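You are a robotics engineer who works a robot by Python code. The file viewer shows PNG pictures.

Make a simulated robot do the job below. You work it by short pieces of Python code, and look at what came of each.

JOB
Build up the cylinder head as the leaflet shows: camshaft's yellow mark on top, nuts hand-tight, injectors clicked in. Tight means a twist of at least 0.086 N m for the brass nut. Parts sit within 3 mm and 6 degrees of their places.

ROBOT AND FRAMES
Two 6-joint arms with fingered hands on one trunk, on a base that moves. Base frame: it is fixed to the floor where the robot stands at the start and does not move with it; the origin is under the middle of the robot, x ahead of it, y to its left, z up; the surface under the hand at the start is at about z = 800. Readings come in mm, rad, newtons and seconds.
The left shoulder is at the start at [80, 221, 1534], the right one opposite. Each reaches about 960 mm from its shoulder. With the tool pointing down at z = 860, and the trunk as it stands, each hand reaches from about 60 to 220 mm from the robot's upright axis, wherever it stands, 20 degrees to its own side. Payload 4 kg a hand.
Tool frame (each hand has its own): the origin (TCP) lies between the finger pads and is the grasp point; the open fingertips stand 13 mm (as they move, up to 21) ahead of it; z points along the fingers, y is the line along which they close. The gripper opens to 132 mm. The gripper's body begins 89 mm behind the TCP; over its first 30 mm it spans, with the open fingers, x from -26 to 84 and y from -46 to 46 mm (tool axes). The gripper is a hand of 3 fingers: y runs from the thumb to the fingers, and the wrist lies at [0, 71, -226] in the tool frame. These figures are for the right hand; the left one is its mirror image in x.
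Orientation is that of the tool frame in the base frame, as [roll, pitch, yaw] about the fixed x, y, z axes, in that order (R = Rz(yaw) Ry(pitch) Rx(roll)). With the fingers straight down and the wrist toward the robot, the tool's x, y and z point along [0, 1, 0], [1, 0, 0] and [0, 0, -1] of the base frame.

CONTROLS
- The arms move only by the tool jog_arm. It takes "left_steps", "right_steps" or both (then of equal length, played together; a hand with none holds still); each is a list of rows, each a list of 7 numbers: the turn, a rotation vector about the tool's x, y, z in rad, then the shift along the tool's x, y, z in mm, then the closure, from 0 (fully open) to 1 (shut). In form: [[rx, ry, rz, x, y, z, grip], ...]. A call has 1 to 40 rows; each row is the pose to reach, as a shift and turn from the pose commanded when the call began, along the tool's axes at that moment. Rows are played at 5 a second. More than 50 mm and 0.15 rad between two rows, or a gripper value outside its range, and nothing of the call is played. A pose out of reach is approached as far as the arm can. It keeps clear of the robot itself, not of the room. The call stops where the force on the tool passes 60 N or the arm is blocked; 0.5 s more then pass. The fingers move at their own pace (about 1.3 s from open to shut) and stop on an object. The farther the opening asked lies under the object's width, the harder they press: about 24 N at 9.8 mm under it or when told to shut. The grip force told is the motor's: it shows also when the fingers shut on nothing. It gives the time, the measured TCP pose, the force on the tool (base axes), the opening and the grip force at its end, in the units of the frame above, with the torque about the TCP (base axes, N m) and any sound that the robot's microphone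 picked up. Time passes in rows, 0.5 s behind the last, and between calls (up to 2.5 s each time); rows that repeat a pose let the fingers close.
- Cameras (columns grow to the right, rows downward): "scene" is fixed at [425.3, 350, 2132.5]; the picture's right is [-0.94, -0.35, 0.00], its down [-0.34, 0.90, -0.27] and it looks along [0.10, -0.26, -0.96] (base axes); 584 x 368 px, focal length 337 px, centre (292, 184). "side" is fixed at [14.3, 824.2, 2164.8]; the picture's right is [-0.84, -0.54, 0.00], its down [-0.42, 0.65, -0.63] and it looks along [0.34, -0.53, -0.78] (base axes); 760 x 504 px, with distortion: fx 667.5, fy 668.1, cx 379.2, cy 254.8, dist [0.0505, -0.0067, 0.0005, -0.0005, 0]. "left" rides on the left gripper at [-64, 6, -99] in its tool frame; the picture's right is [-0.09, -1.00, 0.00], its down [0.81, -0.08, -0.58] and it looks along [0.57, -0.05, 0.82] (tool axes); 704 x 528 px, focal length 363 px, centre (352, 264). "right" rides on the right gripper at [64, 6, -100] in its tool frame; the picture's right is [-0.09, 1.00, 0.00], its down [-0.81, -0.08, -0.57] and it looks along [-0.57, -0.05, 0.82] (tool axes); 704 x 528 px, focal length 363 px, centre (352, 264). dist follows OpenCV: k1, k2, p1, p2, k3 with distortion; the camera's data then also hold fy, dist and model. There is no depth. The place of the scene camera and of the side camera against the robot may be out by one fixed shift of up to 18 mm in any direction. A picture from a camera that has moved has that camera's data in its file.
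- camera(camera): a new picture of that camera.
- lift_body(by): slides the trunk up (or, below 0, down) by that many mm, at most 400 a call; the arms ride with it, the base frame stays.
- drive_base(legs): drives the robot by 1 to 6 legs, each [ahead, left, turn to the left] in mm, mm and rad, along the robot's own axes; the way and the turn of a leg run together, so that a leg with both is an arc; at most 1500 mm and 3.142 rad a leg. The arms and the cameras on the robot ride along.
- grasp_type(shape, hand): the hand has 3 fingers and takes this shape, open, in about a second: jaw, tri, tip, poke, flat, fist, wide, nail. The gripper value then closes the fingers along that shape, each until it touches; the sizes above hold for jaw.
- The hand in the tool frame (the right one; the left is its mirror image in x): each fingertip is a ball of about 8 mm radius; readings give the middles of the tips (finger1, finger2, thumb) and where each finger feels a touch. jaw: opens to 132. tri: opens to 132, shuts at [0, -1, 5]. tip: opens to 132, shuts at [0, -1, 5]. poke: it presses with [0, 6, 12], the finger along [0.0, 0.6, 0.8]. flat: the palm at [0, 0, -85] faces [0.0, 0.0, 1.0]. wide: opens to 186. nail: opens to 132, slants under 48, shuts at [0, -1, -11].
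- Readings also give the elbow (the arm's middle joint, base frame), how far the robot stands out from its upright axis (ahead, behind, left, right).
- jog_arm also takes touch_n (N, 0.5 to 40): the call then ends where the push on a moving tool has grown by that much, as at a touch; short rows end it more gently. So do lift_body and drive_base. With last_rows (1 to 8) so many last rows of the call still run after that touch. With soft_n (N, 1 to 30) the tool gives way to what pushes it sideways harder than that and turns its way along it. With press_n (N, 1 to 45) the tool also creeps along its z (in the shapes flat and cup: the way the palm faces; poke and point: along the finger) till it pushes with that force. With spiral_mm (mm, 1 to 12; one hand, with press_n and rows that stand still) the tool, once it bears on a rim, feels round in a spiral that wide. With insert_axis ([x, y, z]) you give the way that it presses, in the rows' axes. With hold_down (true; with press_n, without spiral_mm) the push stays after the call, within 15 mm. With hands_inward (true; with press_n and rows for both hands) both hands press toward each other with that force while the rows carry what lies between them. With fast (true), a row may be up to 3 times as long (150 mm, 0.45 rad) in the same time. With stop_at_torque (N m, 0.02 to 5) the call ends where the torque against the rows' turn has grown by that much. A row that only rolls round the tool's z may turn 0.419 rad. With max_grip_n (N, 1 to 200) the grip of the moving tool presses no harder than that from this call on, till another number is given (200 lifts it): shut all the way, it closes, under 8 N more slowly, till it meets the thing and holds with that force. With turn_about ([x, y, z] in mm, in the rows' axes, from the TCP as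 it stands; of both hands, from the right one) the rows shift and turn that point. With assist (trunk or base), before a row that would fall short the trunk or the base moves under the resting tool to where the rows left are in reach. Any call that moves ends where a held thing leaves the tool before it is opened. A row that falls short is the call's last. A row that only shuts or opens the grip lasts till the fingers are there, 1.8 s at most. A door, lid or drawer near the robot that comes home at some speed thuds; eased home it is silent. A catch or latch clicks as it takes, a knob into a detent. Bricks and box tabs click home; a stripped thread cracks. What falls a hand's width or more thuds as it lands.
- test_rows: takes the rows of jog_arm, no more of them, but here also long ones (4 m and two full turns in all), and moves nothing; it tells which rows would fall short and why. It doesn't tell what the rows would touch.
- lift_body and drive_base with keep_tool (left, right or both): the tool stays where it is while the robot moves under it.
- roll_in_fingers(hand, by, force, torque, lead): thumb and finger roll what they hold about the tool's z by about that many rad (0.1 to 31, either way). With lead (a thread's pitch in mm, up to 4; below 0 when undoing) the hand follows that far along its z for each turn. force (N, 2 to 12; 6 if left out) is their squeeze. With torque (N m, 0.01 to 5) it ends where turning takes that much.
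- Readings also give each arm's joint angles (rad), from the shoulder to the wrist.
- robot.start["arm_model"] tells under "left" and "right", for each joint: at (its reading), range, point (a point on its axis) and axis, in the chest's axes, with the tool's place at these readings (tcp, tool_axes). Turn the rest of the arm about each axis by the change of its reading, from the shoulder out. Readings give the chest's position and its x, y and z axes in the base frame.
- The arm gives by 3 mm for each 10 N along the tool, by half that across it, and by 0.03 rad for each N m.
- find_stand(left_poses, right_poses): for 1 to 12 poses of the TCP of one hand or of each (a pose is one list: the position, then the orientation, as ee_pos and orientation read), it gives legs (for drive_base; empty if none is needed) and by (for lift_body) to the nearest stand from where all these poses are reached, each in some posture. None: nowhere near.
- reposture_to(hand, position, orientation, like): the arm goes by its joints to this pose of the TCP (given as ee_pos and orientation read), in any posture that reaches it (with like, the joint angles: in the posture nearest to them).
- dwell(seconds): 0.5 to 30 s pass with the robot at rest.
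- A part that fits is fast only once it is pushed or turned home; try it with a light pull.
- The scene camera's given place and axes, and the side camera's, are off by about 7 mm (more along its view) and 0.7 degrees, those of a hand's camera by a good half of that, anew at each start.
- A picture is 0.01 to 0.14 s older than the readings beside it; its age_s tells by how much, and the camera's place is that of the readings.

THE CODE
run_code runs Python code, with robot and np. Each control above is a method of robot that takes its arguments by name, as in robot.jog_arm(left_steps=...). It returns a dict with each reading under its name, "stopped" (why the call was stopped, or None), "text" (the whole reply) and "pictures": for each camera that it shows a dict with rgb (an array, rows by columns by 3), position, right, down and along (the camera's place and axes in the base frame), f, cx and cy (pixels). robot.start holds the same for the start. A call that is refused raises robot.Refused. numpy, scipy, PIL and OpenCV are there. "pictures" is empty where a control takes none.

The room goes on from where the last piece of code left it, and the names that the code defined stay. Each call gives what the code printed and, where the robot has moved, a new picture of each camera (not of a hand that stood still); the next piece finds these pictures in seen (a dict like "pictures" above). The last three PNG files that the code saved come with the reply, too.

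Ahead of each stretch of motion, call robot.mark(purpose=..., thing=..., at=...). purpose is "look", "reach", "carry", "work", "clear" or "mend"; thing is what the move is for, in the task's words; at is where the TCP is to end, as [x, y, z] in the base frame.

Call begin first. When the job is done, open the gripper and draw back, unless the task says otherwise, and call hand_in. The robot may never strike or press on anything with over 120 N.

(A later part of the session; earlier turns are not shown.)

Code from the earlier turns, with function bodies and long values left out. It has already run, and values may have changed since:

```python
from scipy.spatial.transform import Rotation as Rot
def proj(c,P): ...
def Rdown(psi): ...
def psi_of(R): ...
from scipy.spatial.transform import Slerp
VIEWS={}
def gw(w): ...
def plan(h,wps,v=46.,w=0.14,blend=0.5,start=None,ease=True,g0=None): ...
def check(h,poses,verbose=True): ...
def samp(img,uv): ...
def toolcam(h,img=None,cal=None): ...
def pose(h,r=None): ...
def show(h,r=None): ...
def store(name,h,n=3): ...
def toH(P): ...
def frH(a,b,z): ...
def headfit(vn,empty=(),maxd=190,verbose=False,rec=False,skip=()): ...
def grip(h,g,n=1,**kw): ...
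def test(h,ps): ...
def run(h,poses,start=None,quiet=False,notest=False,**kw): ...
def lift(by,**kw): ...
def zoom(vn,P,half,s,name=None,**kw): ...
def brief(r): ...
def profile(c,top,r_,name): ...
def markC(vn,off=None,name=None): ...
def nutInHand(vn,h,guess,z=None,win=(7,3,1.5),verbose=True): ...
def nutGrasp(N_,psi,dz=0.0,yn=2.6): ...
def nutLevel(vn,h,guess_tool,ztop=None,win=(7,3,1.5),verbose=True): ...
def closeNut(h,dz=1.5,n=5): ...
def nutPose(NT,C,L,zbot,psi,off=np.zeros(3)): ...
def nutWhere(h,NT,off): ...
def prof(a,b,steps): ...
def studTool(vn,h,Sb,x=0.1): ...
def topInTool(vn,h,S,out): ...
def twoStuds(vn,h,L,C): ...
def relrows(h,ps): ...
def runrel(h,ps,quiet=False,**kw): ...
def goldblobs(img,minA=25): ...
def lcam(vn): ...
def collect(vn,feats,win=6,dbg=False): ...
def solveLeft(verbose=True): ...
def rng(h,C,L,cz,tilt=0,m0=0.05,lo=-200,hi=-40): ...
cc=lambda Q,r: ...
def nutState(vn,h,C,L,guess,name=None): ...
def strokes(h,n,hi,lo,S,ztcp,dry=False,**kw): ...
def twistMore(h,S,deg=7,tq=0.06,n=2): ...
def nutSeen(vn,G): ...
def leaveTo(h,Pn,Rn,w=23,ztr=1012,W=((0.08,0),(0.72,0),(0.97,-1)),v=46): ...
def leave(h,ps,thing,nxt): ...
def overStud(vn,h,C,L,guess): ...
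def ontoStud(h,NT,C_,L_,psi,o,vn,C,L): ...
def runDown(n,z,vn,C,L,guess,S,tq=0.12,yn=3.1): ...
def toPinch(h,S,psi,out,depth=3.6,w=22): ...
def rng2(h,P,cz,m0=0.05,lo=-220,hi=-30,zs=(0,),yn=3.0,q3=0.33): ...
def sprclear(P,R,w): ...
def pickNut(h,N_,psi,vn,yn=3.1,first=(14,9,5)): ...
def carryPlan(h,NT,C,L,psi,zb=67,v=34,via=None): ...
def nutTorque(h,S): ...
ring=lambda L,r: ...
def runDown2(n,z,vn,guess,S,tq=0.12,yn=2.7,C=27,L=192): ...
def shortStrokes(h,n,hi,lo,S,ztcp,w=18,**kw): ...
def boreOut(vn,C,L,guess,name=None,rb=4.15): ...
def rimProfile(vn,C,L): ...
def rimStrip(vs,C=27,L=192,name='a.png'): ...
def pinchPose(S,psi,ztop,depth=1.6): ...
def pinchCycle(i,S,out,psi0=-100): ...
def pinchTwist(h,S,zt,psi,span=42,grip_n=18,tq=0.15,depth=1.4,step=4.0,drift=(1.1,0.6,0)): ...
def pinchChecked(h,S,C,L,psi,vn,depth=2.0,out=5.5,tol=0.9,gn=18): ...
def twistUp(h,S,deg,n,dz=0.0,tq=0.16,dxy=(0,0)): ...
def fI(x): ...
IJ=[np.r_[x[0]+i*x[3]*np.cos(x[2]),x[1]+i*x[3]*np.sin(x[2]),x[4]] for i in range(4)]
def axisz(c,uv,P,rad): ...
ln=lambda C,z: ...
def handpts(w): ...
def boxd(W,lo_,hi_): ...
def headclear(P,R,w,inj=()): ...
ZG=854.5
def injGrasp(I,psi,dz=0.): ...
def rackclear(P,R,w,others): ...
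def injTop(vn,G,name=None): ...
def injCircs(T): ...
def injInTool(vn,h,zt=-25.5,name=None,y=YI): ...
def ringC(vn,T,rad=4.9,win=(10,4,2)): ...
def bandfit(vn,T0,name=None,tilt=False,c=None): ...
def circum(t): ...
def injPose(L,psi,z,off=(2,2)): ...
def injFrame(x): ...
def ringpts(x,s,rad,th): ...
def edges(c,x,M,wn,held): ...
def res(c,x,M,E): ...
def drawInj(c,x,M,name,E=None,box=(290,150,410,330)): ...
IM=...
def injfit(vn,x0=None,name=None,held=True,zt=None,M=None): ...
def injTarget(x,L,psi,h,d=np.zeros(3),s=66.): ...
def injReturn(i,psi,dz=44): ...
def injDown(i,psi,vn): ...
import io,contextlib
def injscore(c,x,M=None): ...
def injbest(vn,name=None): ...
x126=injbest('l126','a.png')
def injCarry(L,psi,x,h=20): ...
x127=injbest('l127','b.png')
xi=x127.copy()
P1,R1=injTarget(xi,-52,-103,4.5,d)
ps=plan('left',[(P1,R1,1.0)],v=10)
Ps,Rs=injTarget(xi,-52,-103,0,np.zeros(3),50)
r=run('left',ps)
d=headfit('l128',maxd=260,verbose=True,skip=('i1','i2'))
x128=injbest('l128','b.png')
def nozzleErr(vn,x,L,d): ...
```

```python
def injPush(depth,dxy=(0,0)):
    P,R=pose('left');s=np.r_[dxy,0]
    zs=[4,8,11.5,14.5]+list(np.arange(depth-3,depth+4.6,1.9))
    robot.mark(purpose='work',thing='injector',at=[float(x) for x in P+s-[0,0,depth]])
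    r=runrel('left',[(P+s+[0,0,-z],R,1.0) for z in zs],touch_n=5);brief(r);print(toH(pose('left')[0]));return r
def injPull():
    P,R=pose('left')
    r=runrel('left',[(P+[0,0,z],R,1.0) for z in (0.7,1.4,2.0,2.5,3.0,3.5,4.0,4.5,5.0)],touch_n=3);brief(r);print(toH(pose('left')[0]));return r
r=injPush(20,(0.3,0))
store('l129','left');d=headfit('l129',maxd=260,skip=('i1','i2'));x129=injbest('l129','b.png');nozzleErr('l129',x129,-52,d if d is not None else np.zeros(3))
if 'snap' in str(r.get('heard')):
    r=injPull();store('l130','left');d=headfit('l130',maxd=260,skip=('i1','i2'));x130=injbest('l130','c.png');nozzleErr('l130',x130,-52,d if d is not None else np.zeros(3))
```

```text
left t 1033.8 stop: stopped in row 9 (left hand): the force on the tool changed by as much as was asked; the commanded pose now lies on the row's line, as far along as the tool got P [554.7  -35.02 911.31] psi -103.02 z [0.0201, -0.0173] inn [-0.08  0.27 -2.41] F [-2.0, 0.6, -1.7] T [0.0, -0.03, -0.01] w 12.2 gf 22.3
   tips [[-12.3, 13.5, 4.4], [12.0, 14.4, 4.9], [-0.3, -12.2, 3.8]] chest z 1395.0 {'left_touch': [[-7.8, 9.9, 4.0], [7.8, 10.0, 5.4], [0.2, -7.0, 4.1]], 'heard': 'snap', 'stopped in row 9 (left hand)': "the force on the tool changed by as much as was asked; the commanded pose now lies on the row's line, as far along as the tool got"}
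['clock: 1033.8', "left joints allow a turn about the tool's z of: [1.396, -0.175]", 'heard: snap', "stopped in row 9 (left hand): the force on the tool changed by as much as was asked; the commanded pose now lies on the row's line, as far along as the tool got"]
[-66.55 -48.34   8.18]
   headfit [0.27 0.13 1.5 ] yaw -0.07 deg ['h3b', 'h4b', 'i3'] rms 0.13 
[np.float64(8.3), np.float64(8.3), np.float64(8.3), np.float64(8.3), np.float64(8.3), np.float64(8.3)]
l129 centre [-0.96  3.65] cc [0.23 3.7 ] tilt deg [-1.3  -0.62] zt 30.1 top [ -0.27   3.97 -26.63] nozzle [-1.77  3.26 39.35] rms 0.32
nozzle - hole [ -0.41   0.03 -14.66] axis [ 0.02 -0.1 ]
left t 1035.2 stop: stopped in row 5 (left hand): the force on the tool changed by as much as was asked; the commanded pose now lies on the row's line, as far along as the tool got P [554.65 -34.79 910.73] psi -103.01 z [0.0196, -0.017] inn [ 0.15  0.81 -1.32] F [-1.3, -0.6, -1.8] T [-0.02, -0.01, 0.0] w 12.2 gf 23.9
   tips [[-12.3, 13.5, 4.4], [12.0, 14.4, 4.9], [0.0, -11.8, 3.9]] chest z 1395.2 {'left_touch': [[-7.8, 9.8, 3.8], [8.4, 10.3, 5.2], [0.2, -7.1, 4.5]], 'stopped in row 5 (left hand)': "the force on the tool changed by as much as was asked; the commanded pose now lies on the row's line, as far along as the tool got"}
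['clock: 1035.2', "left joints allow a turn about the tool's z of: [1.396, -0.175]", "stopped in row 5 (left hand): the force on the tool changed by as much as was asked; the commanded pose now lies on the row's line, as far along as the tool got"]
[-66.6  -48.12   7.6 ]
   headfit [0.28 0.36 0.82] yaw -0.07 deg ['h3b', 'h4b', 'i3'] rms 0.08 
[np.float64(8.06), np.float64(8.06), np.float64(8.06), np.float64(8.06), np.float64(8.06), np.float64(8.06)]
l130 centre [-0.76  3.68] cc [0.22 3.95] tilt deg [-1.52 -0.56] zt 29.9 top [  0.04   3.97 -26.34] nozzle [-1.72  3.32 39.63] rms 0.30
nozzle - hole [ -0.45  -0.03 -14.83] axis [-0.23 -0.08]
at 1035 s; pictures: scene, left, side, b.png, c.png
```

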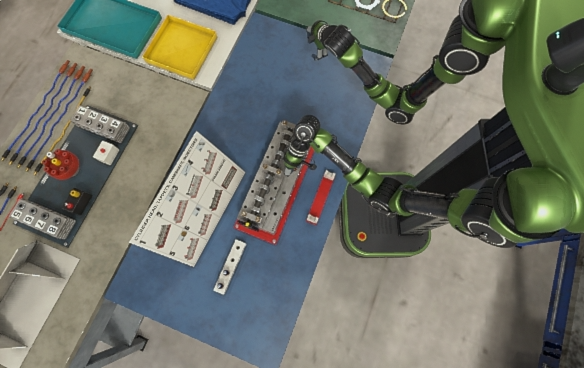

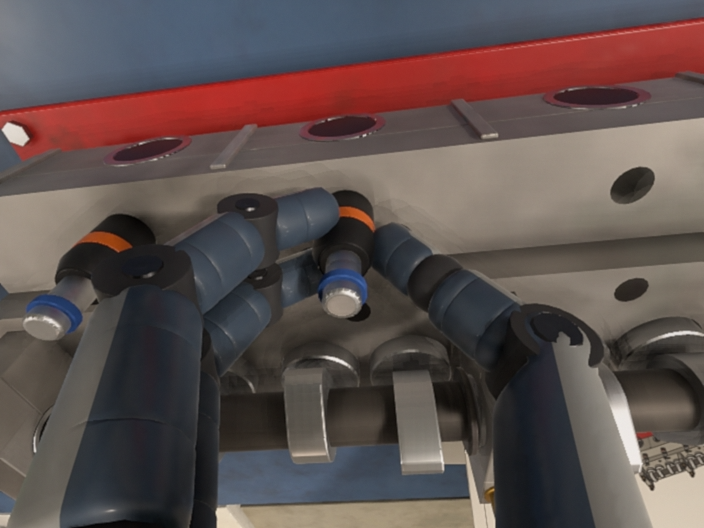

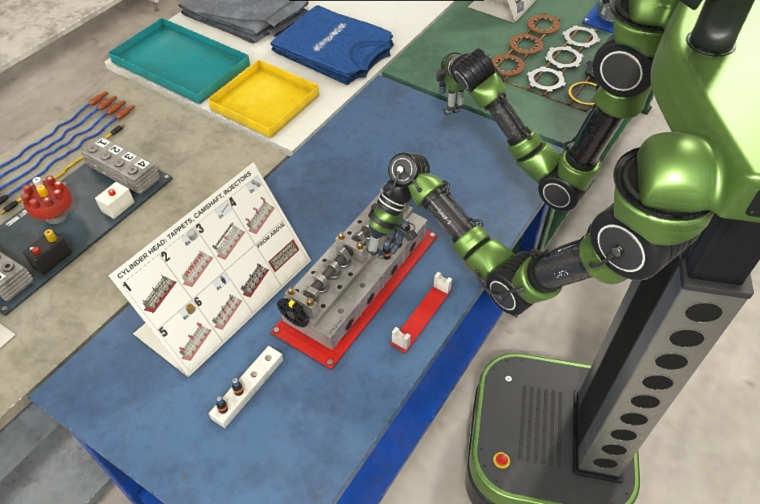

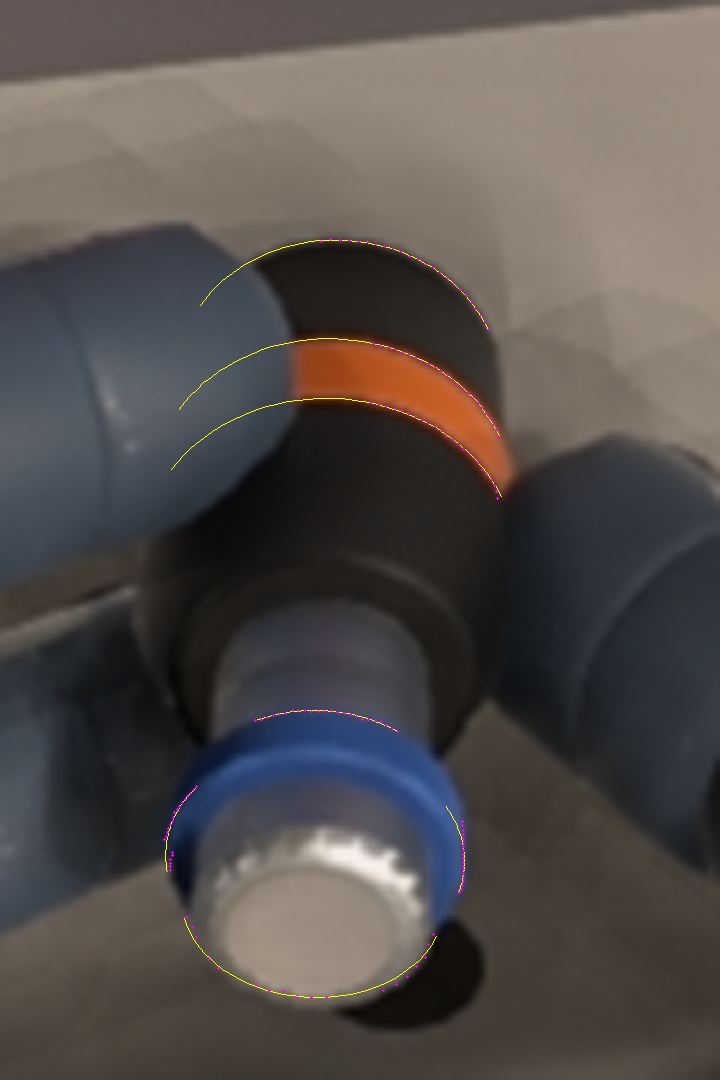

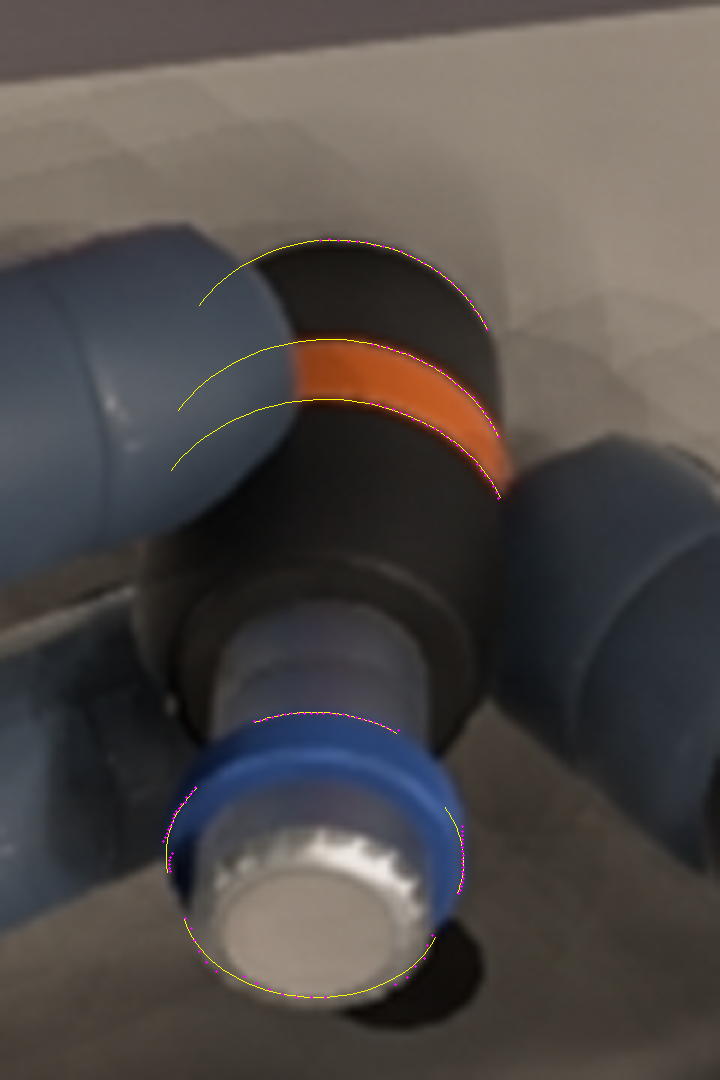

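```python
for cz in(1395,1370,1350,1320,1300):
    print(cz,'pick3',rng2('left',np.r_[IJ[2][:2],ZG],cz,zs=(0,44)),'| pick4',rng2('left',np.r_[IJ[3][:2],ZG],cz,zs=(0,44)),'| h3',rng2('left',frH(-68,52,7),cz,zs=(0,40,70)),'| h4',rng2('left',frH(-68,140,7),cz,zs=(0,40,70)))
for L,inj in((52,[-140,-52]),(140,[-140,-52,52])):
  for psi in(-92,-96,-100,-104,-108,-112,-116,-120,-125):
    o=[]
    for ty in(0,-0.06):
        Ps,Rs=injTarget(np.array([0,3.3,0,ty,29.5]),L,psi,0,np.zeros(3),50);o.append(min(headclear(Ps,Rs,14,inj),headclear(Ps,Rs,28,inj),headclear(Ps+[0,0,30],Rs,28,inj)))
    print(L,psi,o)
```

```text
1395 pick3 -132..-142(10) -158..-166(8) | pick4 - | h3 -98..-166(68) -192..-220(28) | h4 -86..-158(72) -182..-220(38)
1370 pick3 -114..-140(26) -158..-186(28) | pick4 - | h3 -102..-166(64) -192..-220(28) | h4 -90..-156(66) -182..-220(38)
1350 pick3 -104..-140(36) -160..-196(36) | pick4 - | h3 -106..-166(60) -192..-220(28) | h4 -94..-156(62) -184..-220(36)
1320 pick3 -92..-140(48) -160..-208(48) | pick4 -120..-138(18) -156..-172(16) | h3 -112..-164(52) -194..-220(26) | h4 -102..-156(54) -184..-220(36)
1300 pick3 -86..-140(54) -160..-214(54) | pick4 -110..-136(26) -156..-182(26) | h3 -118..-164(46) -194..-220(26) | h4 -106..-154(48) -184..-220(36)
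52 -92 [(4.0, 'deck'), (4.1, 'deck')]
52 -96 [(4.8, 'deck'), (4.9, 'deck')]
52 -100 [(5.7, 'deck'), (5.8, 'deck')]
52 -104 [(6.7, 'deck'), (6.8, 'deck')]
52 -108 [(7.7, 'deck'), (7.4, 'deck')]
52 -112 [(6.1, 'deck'), (5.5, 'deck')]
52 -116 [(4.4, 'deck'), (3.7, 'deck')]
52 -120 [(2.8, 'deck'), (2.1, 'deck')]
52 -125 [(0.9, 'deck'), (0.1, 'deck')]
140 -92 [(4.0, 'deck'), (4.1, 'deck')]
140 -96 [(4.8, 'deck'), (4.9, 'deck')]
140 -100 [(5.7, 'deck'), (5.8, 'deck')]
140 -104 [(6.4, 'cap192'), (5.8, 'cap192')]
140 -108 [(2.9, 'cap192'), (2.1, 'cap192')]
140 -112 [(-0.5, 'cap192'), (-1.5, 'cap192')]
140 -116 [(-3.8, 'cap192'), (-5.0, 'cap192')]
140 -120 [(-7.0, 'cap192'), (-8.4, 'cap192')]
140 -125 [(-10.3, 'cap192'), (-12.0, 'cap192')]
at 1035 s; pictures: none, as the robot has not moved
```

```python
def injReturn(i,psi,dz=44):
    P,R=pose('left');Ph,Rh=injGrasp(IJ[i],psi,dz);L=toH(P)[1];p0=psi_of(R);g=gw(28);R0=Rdown(p0-2)
    a=[(P,R,g),(P+[0,0,16],R,g),(P+[0,0,42],R0,g)]+plan('left',[(P+[-1,0,56],R0,g),(frH(-77,min(L+60,200),70 if L<100 else 76),Rdown(p0-5),g),(frH(-72,262,78),Rdown((p0+psi)/2),g),(Ph+[-12,-14,12],Rh,g),(Ph,Rh,g)],v=42,blend=0.4,g0=g,start=(P+[0,0,42],R0))
    return a
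ps=injReturn(2,-123,89);m=check('left',ps);cl=[headclear(p,R,28,[-140]) for p,R,g in ps];print(cl)
assert m>0.03 and min(cl)[0]>4
r=leave('left',ps,'injector','injector');brief(r)
if r['stopped'] is None:
    robot.mark(purpose='reach',thing='injector',at=[float(x) for x in injGrasp(IJ[2],-123,44)[0]])
    r=lift(-45);show('left');show('right')
store('l131','left');T=injTop('l131',IJ[2],'a.png');injTop('l131',IJ[3])
```

```text
17 rows; min margin 0.09 j5 at row 3; elbow min 1064; max joint step 0.24
[(7.4, 'deck'), (10.3, 'nut0'), (13.7, 'nut0'), (18.4, 'nut0'), (27.5, 'nut0'), (28.9, 'nut0'), (46.7, 'nut0'), (42.7, 'nut192'), (25.0, 'nut192'), (26.6, 'nut192'), (28.3, 'nut192'), (32.7, 'spr'), (42.7, 'spr'), (61.4, 'spr'), (84.8, 'spr'), (111.3, 'spr'), (121.2, 'spr')]
left t 1036.4 stop: None P [554.66 -34.7  910.71] psi -103.00 z [0.0195, -0.0169] inn [ 0.05  0.62 -0.18] F [0.3, 1.0, -0.2] T [-0.03, -0.01, -0.01] w 27.5 gf 0.0
   tips [[-12.6, 23.2, 6.5], [11.7, 22.1, 4.8], [0.1, -23.0, 3.4]] chest z 1395.1 {'left_mean force': [-0.37, -0.13, -0.49], 'right_mean force': [-0.22, -0.12, 0.16]}
left t 1040.9 stop: None P [654.61 418.93 943.34] psi -122.85 z [-0.0016, -0.0005] inn [ 2.65 -0.   -0.22] F [-0.7, -0.3, 0.2] T [-0.03, 0.01, -0.01] w 27.3 gf 0.1
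   tips [[-11.7, 21.7, 5.7], [11.7, 22.1, 4.8], [0.1, -23.0, 3.4]] chest z 1394.7 {}
['clock: 1040.9', "left joints allow a turn about the tool's z of: [0.349, -0.524]"]
lift None [42.7, -176.2, 1350.1] [-602.0, 238.0] 1041.9
left t 1041.9 stop: None P [653.73 419.3  899.13] psi -122.84 z [-0.0004, 0.0006] inn [ 1.47 -0.3   1.67] F [-0.4, -0.3, -0.3] T [0.01, 0.01, -0.03] w 27.3 gf 0.0
   tips [[-11.7, 21.7, 5.7], [11.7, 22.1, 4.8], [0.1, -23.0, 3.4]] chest z 1350.1 {}
right t 1041.9 stop: None P [ 639.87 -472.47  988.42] psi 139.91 z [0.2593, -0.2199] inn [ 1.06 -0.57  1.35] F [0.5, 0.0, -0.5] T [0.01, 0.0, 0.0] w 39.3 gf 0.1
   tips [[11.7, 27.7, 5.4], [-12.3, 27.9, 4.8], [-0.1, -29.1, 3.5]] chest z 1350.1 {}
l131 top [649.3 417.  880. ] [ 4.78  0.33 62.  ]
l131 top [650.48 466.95 880.  ] [ 4.62  0.28 64.  ]
at 1042 s; pictures: scene, right, left, side, a.png
```

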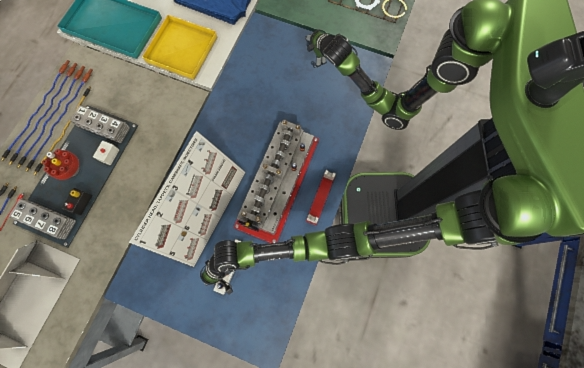

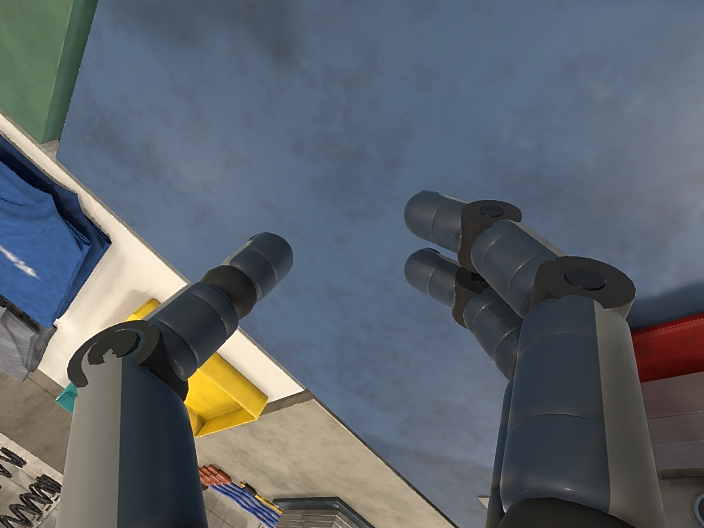

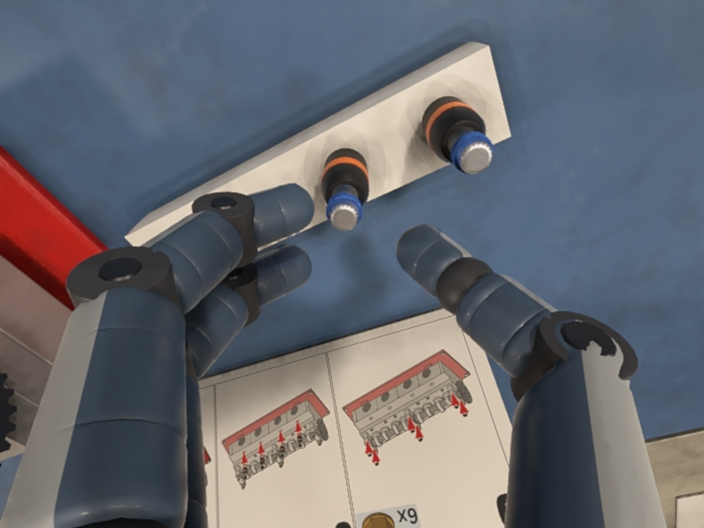

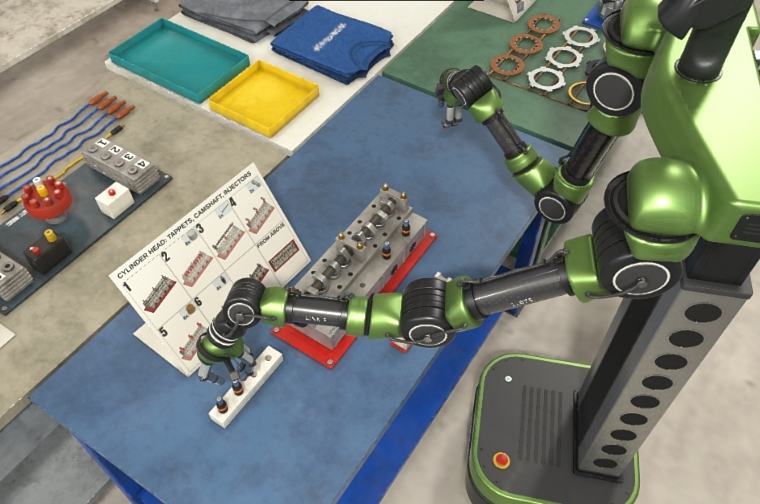

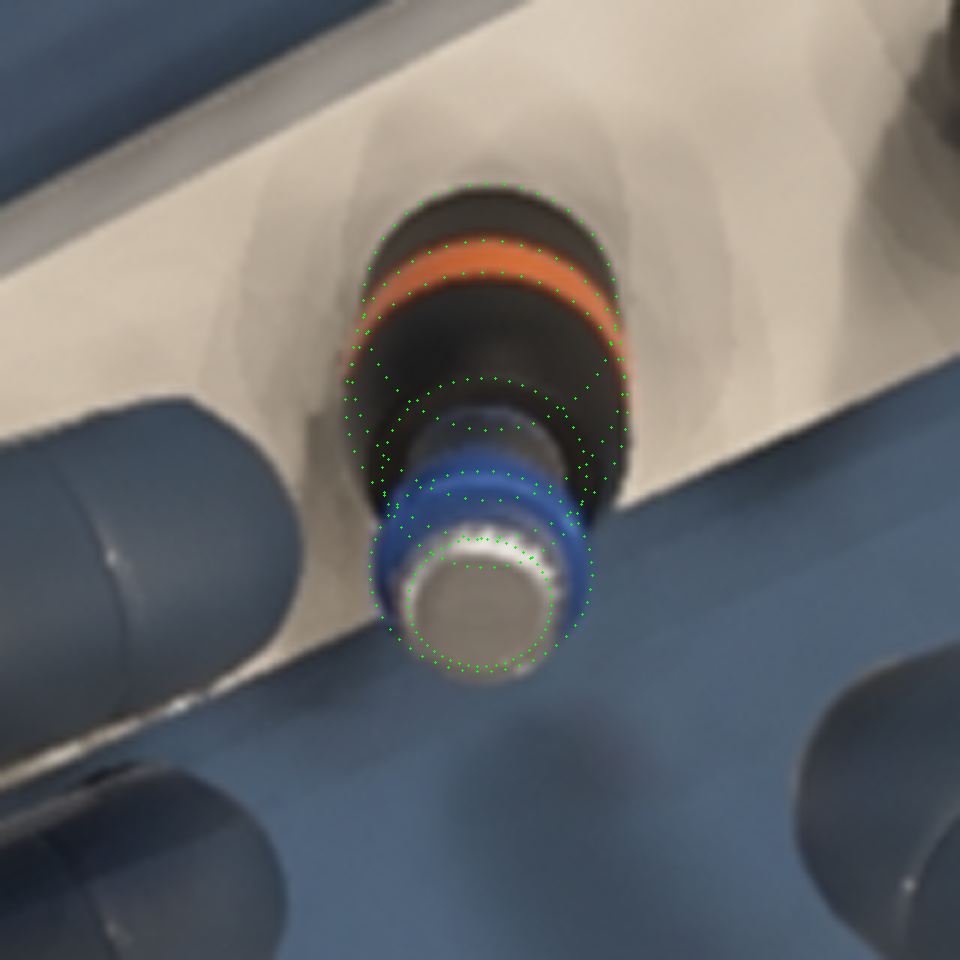

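```python
IJ[2]=np.array([649.5,417.0,880.]);IJ[3]=np.array([650.5,467.0,880.])
def injDown(i,psi,vn):
    Pg,Rg=injGrasp(IJ[i],psi,0);P,R=pose('left')
    robot.mark(purpose='reach',thing='injector',at=[float(x) for x in Pg])
    ps=plan('left',[(Pg+[0,0,26],Rg,gw(28)),(Pg,Rg,gw(28))],v=16,blend=0.3);assert check('left',ps)>0.03
    r=runrel('left',ps);brief(r);store(vn,'left');T=injTop(vn,IJ[i],'a.png');P,R=pose('left');print('top in tool',R.T@(T-P));return R.T@(T-P)
injDown(2,-123,'l132')
```

```text
4 rows; min margin 0.48 j6 at row 0; elbow min 1136; max joint step 0.07
left t 1043.3 stop: None P [651.14 419.1  854.49] psi -123.05 z [0.0002, 0.0003] inn [ 1.56  0.7  -0.02] F [0.0, 0.3, -0.1] T [0.02, -0.03, -0.02] w 27.3 gf 0.1
   tips [[-11.7, 21.7, 5.7], [11.7, 22.1, 4.8], [0.1, -23.0, 3.4]] chest z 1350.2 {}
['clock: 1043.3', "left joints allow a turn about the tool's z of: [0.349, -0.349]"]
l132 top [649.5  416.43 880.  ] [ 5.1   0.43 61.  ]
top in tool [  0.08   3.13 -25.51]
at 1043 s; pictures: scene, left, side, a.png
```

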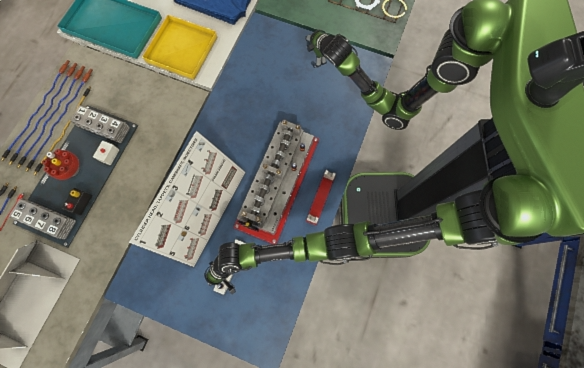

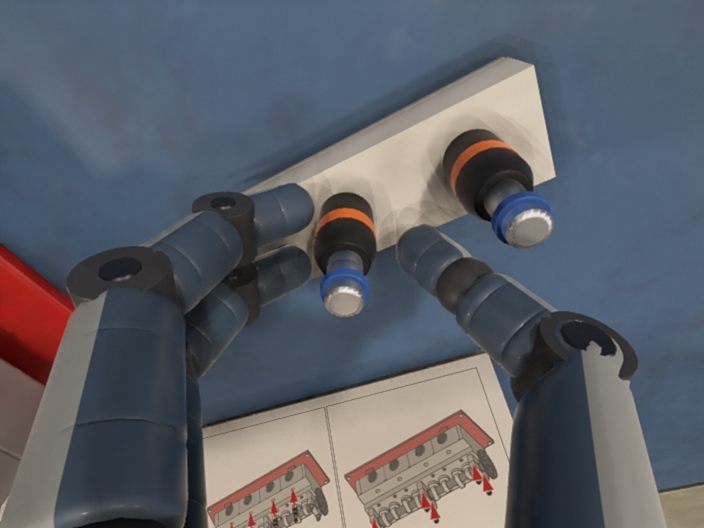

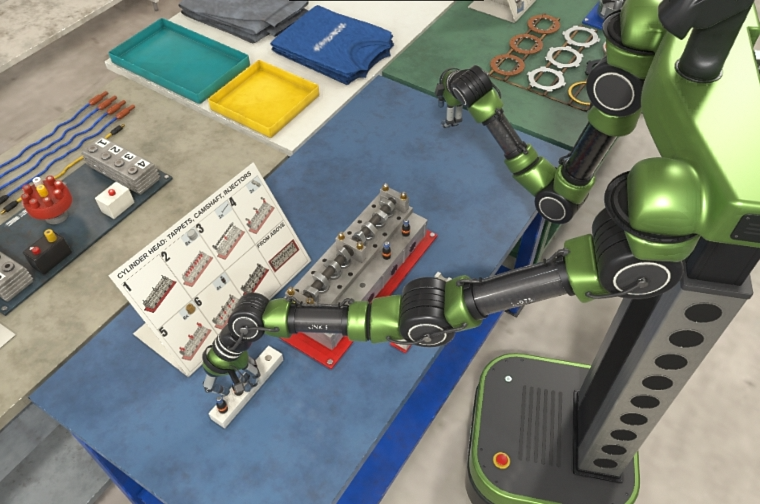

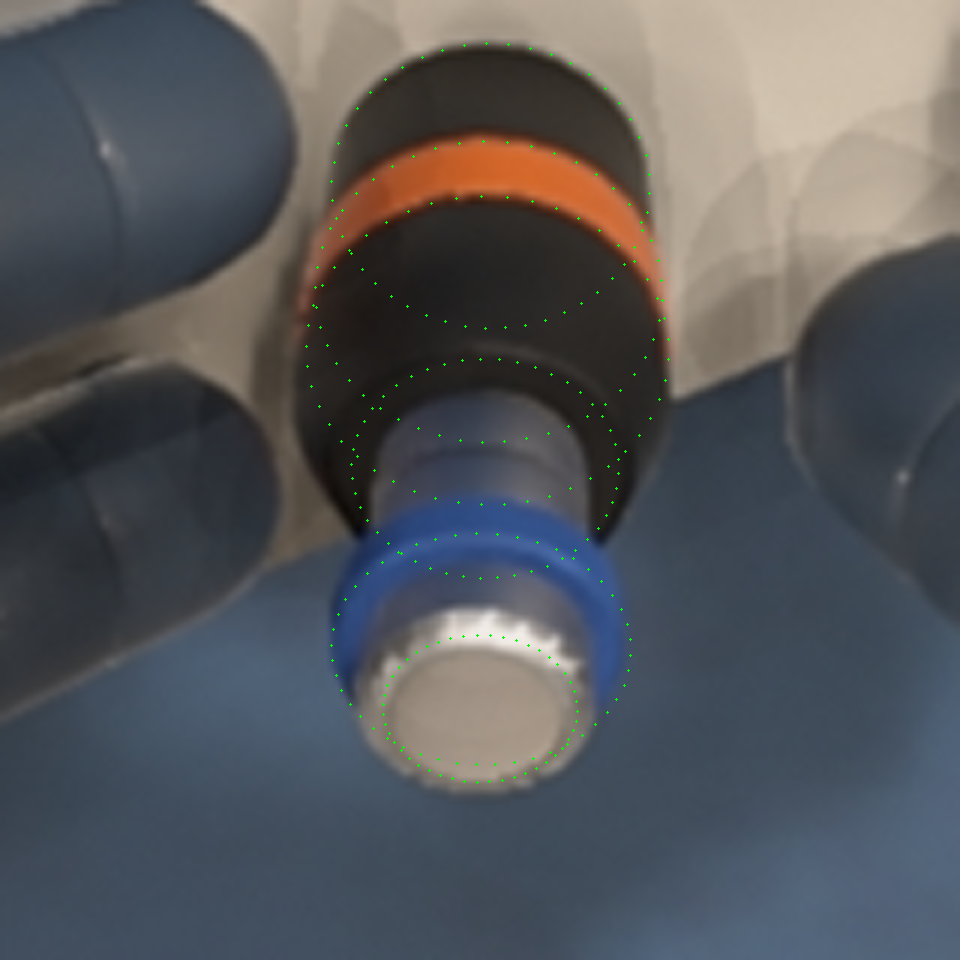

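```python
r=grip('left',1.0,2);brief(r)
store('l133','left');x133=injbest('l133','a.png')
xm=np.array([0,3.4,-0.012,-0.03,29.7])
ps=injCarry(52,-110,xm);check('left',ps);print(test('left',ps))
for p,R,g in ps: print(np.round(toH(p)),round(psi_of(R)),'head',headclear(p,R,15,[-140,-52]),'rack',rackclear(p,R,15,IJ[3:]))
```

```text
left t 1044.7 stop: None P [651.27 419.1  854.43] psi -123.07 z [0.0004, 0.0002] inn [ 0.82 -0.02 -0.4 ] F [-0.5, -0.7, -0.9] T [-0.05, 0.0, 0.03] w 13.0 gf 24.3
   tips [[-11.9, 13.1, 5.3], [12.0, 15.3, 4.3], [0.0, -12.7, 2.5]] chest z 1350.2 {'left_mean force': [0.01, -0.14, -0.05], 'left_touch': [[-7.7, 9.3, 5.4], [7.8, 11.3, 4.8], [-0.7, -6.3, 3.0]], 'right_mean force': [-0.06, -0.03, -0.07]}
['clock: 1044.7', "left joints allow a turn about the tool's z of: [0.349, -0.349]"]
[np.float64(7.98), np.float64(7.98), np.float64(7.98), np.float64(7.98), np.float64(7.98), np.float64(7.98)]
l133 centre [0.18 3.48] cc [1.04 3.42] tilt deg [-0.31 -3.11] zt 30.6 top [  0.34   5.15 -27.1 ] nozzle [-0.01  1.56 38.8 ] rms 0.29
16 rows; min margin 0.14 j5 at row 13; elbow min 1025; max joint step 0.19
True
[ 21. 408. -37.] -123 head (126.1, 'cam') rack 11.6
[ 21. 408. -25.] -123 head (126.1, 'cam') rack 15.2
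[ 21. 407.  -4.] -123 head (125.8, 'cam') rack 24.0
[ 15. 400.  25.] -123 head (118.0, 'spr') rack 47.5
[ -1. 375.  39.] -122 head (94.7, 'spr') rack 74.8
[-19. 348.  50.] -120 head (71.7, 'spr') rack 99.0
[-38. 320.  62.] -119 head (55.9, 'spr') rack 99.0
[-56. 292.  73.] -118 head (44.0, 'spr') rack 99.0
[-71. 263.  82.] -117 head (39.1, 'spr') rack 99.0
[-76. 230.  82.] -115 head (32.7, 'nut192') rack 99.0
[-76. 195.  78.] -114 head (29.6, 'nut192') rack 99.0
[-76. 160.  74.] -112 head (28.0, 'nut192') rack 99.0
[-76. 125.  71.] -111 head (40.1, 'nut192') rack 99.0
[-74.  90.  65.] -110 head (43.7, 'cam') rack 99.0
[-69.  62.  51.] -110 head (30.4, 'nut0') rack 99.0
[-67.  55.  42.] -110 head (23.6, 'nut0') rack 99.0
at 1045 s; pictures: scene, left, side, a.png
```

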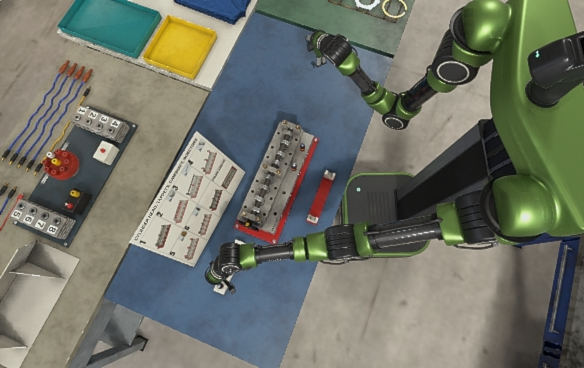

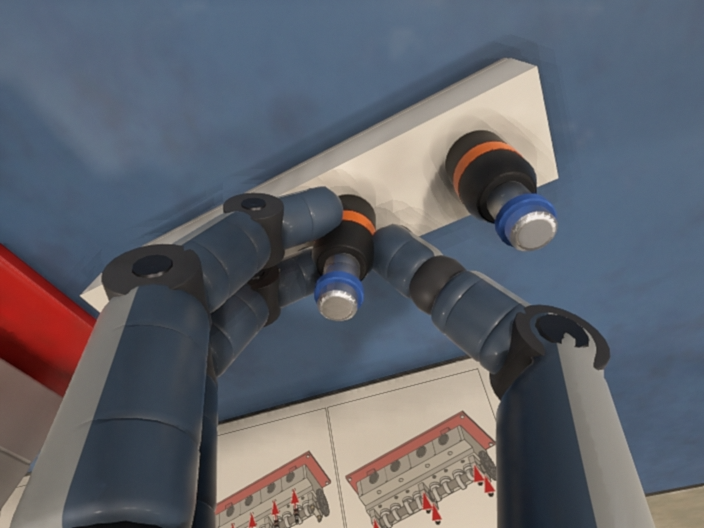

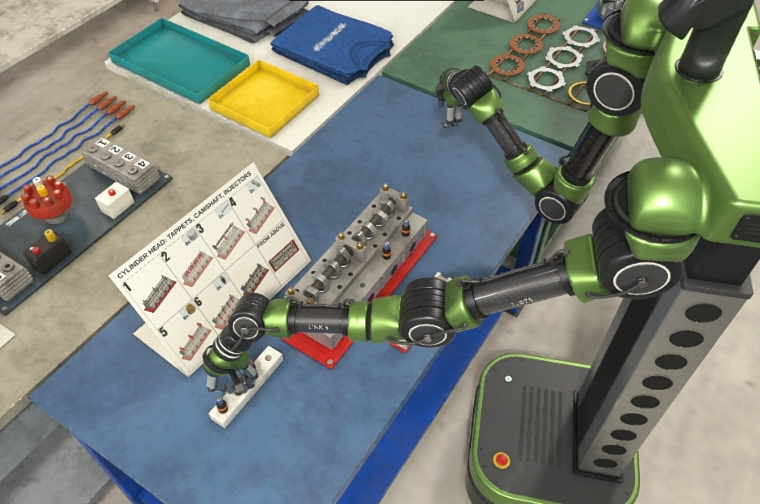

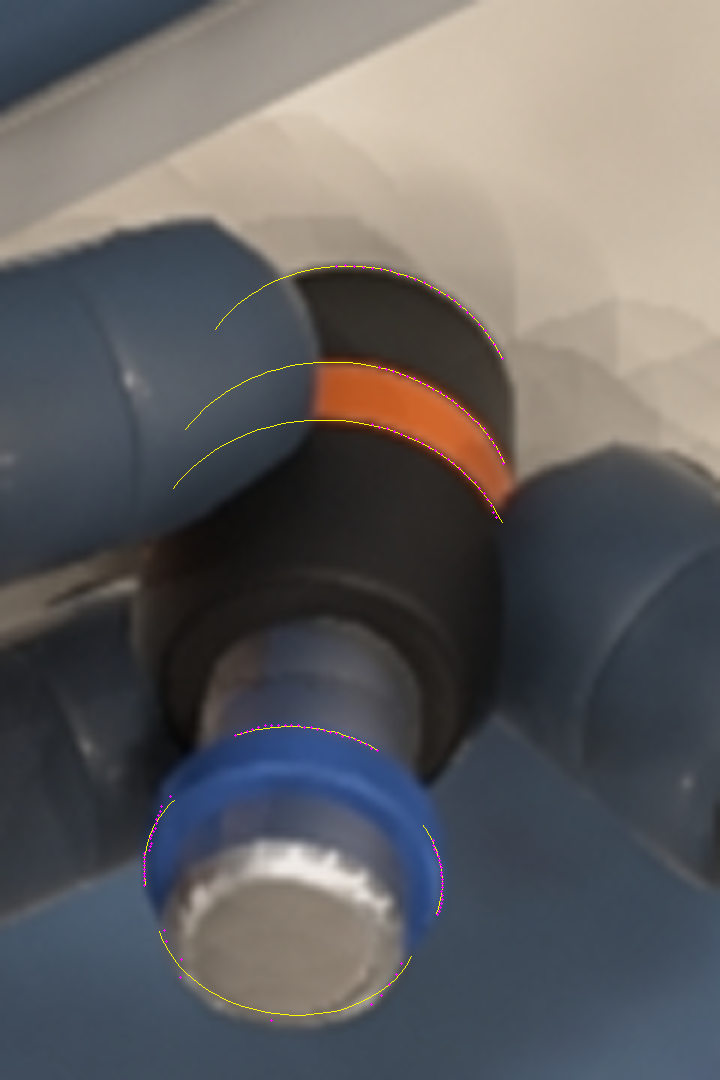

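```python
robot.mark(purpose='carry',thing='injector',at=[float(x) for x in injTarget(xm,52,-110,0,np.zeros(3),50)[0]])
r=run('left',ps);brief(r)
store('l134','left');d=headfit('l134',maxd=260,verbose=True,skip=('i1','i2'));x134=injbest('l134','b.png');nozzleErr('l134',x134,52,d)
zoom('l134',frH(-68,52,-10),60,8,'a.png',circs=[(frH(-68,52,-18)+d,7.2)])
```

```text
left t 1049.2 stop: None P [559.07  69.89 947.35] psi -110.00 z [0.0008, -0.0347] inn [2.63 1.78 2.53] F [-0.7, -0.2, -0.3] T [0.05, 0.02, 0.0] w 13.3 gf 23.8
   tips [[-11.9, 13.1, 5.3], [12.0, 15.3, 4.3], [0.0, -12.7, 2.5]] chest z 1349.6 {'left_touch': [[-7.7, 8.7, 4.5], [8.3, 10.9, 5.1], [-0.1, -7.2, 3.6]]}
['clock: 1049.2', "left joints allow a turn about the tool's z of: [1.047, -0.175]"]
   headfit [0.08 0.42 0.63] yaw -0.01 deg ['h2b', 'h5b', 'h6b', 'i3', 'i4'] rms 0.23 [[-0.14184362351821278, 0.3581410422819431], [0.20242058012030384, -0.03969317048816379], [-0.24263413924018096, 0.035643391083141296], [0.4514140655300025, -0.21549887412854218], [-0.11376229694542417, -0.028341542329201275]]
[np.float64(8.21), np.float64(8.2), np.float64(8.2), np.float64(8.2), np.float64(8.2), np.float64(8.2)]
l134 centre [0.31 3.38] cc [1.04 3.42] tilt deg [-0.32 -3.61] zt 30.5 top [  0.48   5.3  -26.97] nozzle [ 0.11  1.15 38.89] rms 0.28
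nozzle - hole [ 3.45  1.66 22.76] axis [0.98 1.51]
at 1049 s; pictures: scene, left, side, b.png, a.png
```

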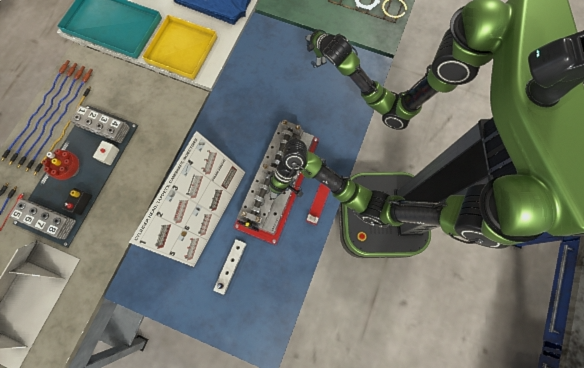

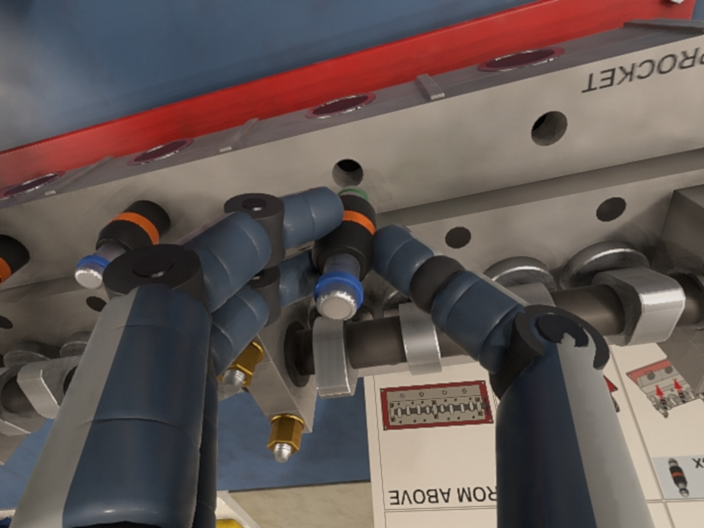

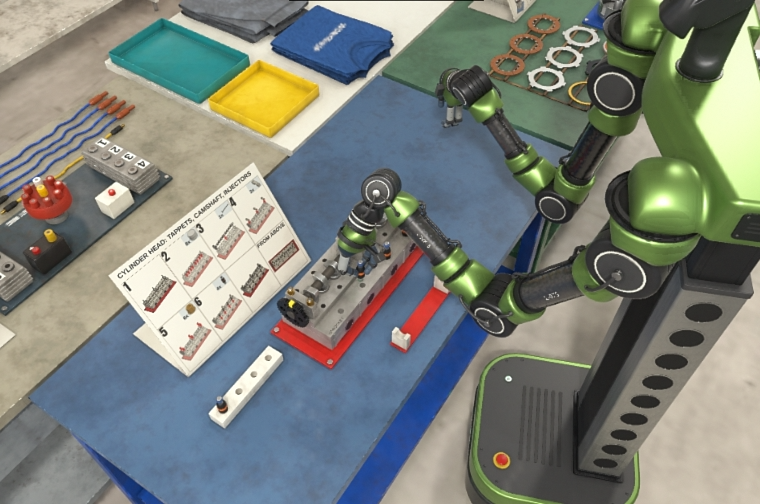

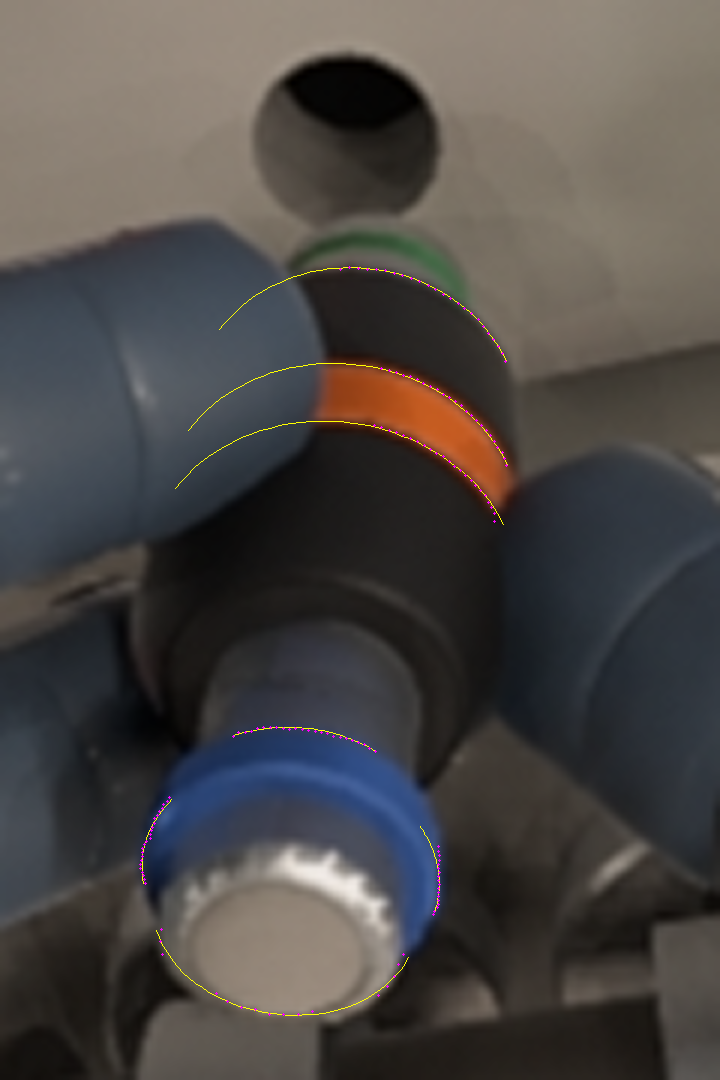

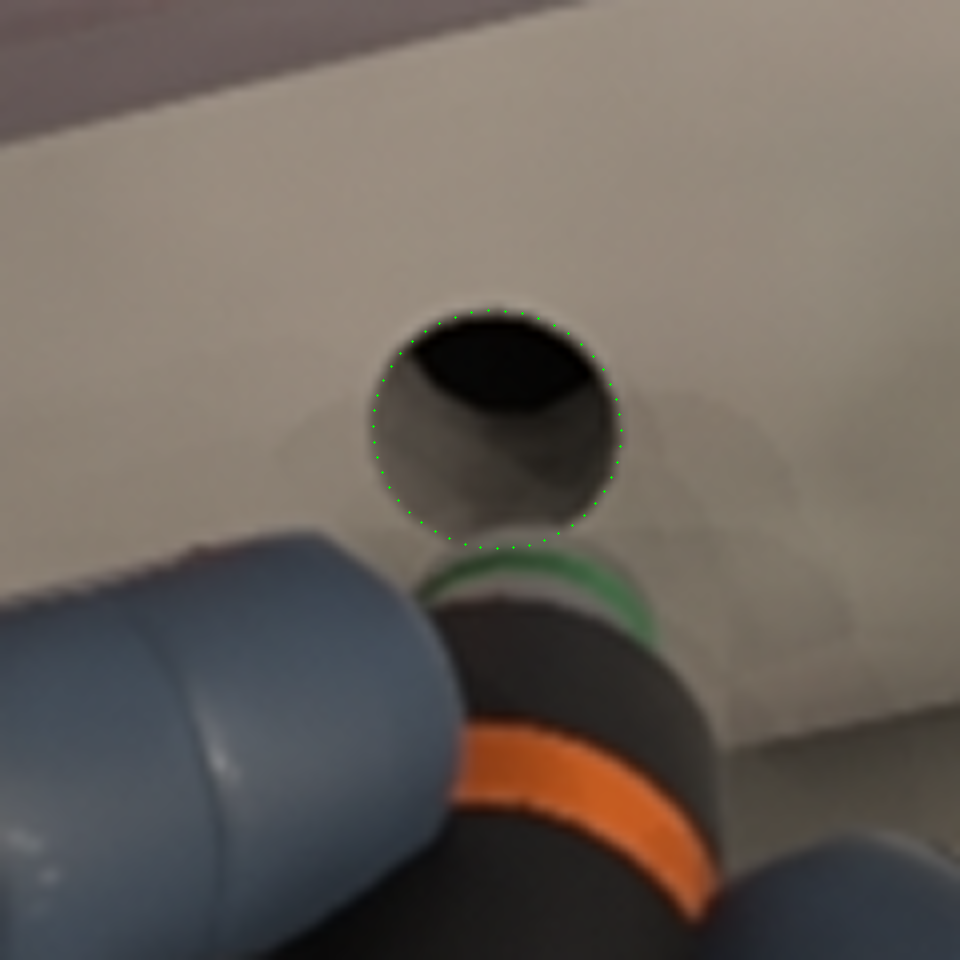

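```python
def injLower(x,L,psi,d,vn,skip,inj):
    xi=x.copy();xi[2]*=0.8
    P1,R1=injTarget(xi,L,psi,4.5,d)
    ps=plan('left',[(P1,R1,1.0)],v=10);assert check('left',ps)>0.02
    Ps,Rs=injTarget(xi,L,psi,0,np.zeros(3),50);check('left',[(Ps,Rs,1)]);print(headclear(Ps,Rs,14,inj),headclear(Ps,Rs,28,inj))
    r=runrel('left',ps);brief(r)
    store(vn,'left');d=headfit(vn,maxd=260,verbose=True,skip=skip);x=injbest(vn,'b.png')
    if d is None: d=np.zeros(3)
    e=nozzleErr(vn,x,L,d);zoom(vn,frH(-68,L,-18),45,10,'a.png',circs=[(frH(-68,L,-18)+d,7.2)]);return x,d,e
x135,d,e=injLower(x134,52,-110,d,'l135',('i1','i2','i3'),[-140,-52])
```

```text
3 rows; min margin 0.17 j5 at row 0; elbow min 1024; max joint step 0.02
1 rows; min margin 0.22 j5 at row 0; elbow min 1020; max joint step 0.00
(8.4, 'deck') (6.4, 'deck')
left t 1050.2 stop: None P [556.11  68.95 928.59] psi -110.00 z [-0.0165, -0.0596] inn [-0.73 -1.2  -1.65] F [-0.6, 0.0, -0.3] T [0.0, -0.01, -0.02] w 13.1 gf 25.0
   tips [[-11.9, 13.1, 5.3], [12.0, 13.9, 5.4], [0.0, -12.7, 2.5]] chest z 1349.6 {'left_touch': [[-8.2, 9.4, 4.7], [8.2, 11.5, 4.1], [-0.1, -6.3, 3.6]]}
['clock: 1050.2', "left joints allow a turn about the tool's z of: [1.047, -0.349]"]
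   headfit [1.21 0.83 0.73] yaw 0.06 deg ['h2b', 'h4b', 'h5b', 'h6b', 'i4'] rms 0.12 [[0.02218911629864806, -0.04173873464287681], [-0.06981127111907881, 0.026805900364763602], [0.07925802008560368, -0.17719508152868002], [0.07477535703583271, 0.24597763344576148], [-0.12712981731397122, -0.06954752896302807]]
[np.float64(8.06), np.float64(8.06), np.float64(8.06), np.float64(8.06), np.float64(8.06), np.float64(8.06)]
l135 centre [0.24 3.24] cc [0.4  3.13] tilt deg [ 0.07 -3.39] zt 30.8 top [  0.21   5.06 -27.21] nozzle [ 0.29  1.16 38.68] rms 0.34
nozzle - hole [-1.15 -0.71  4.21] axis [ 0.28 -0.25]
at 1050 s; pictures: scene, left, side, b.png, a.png
```

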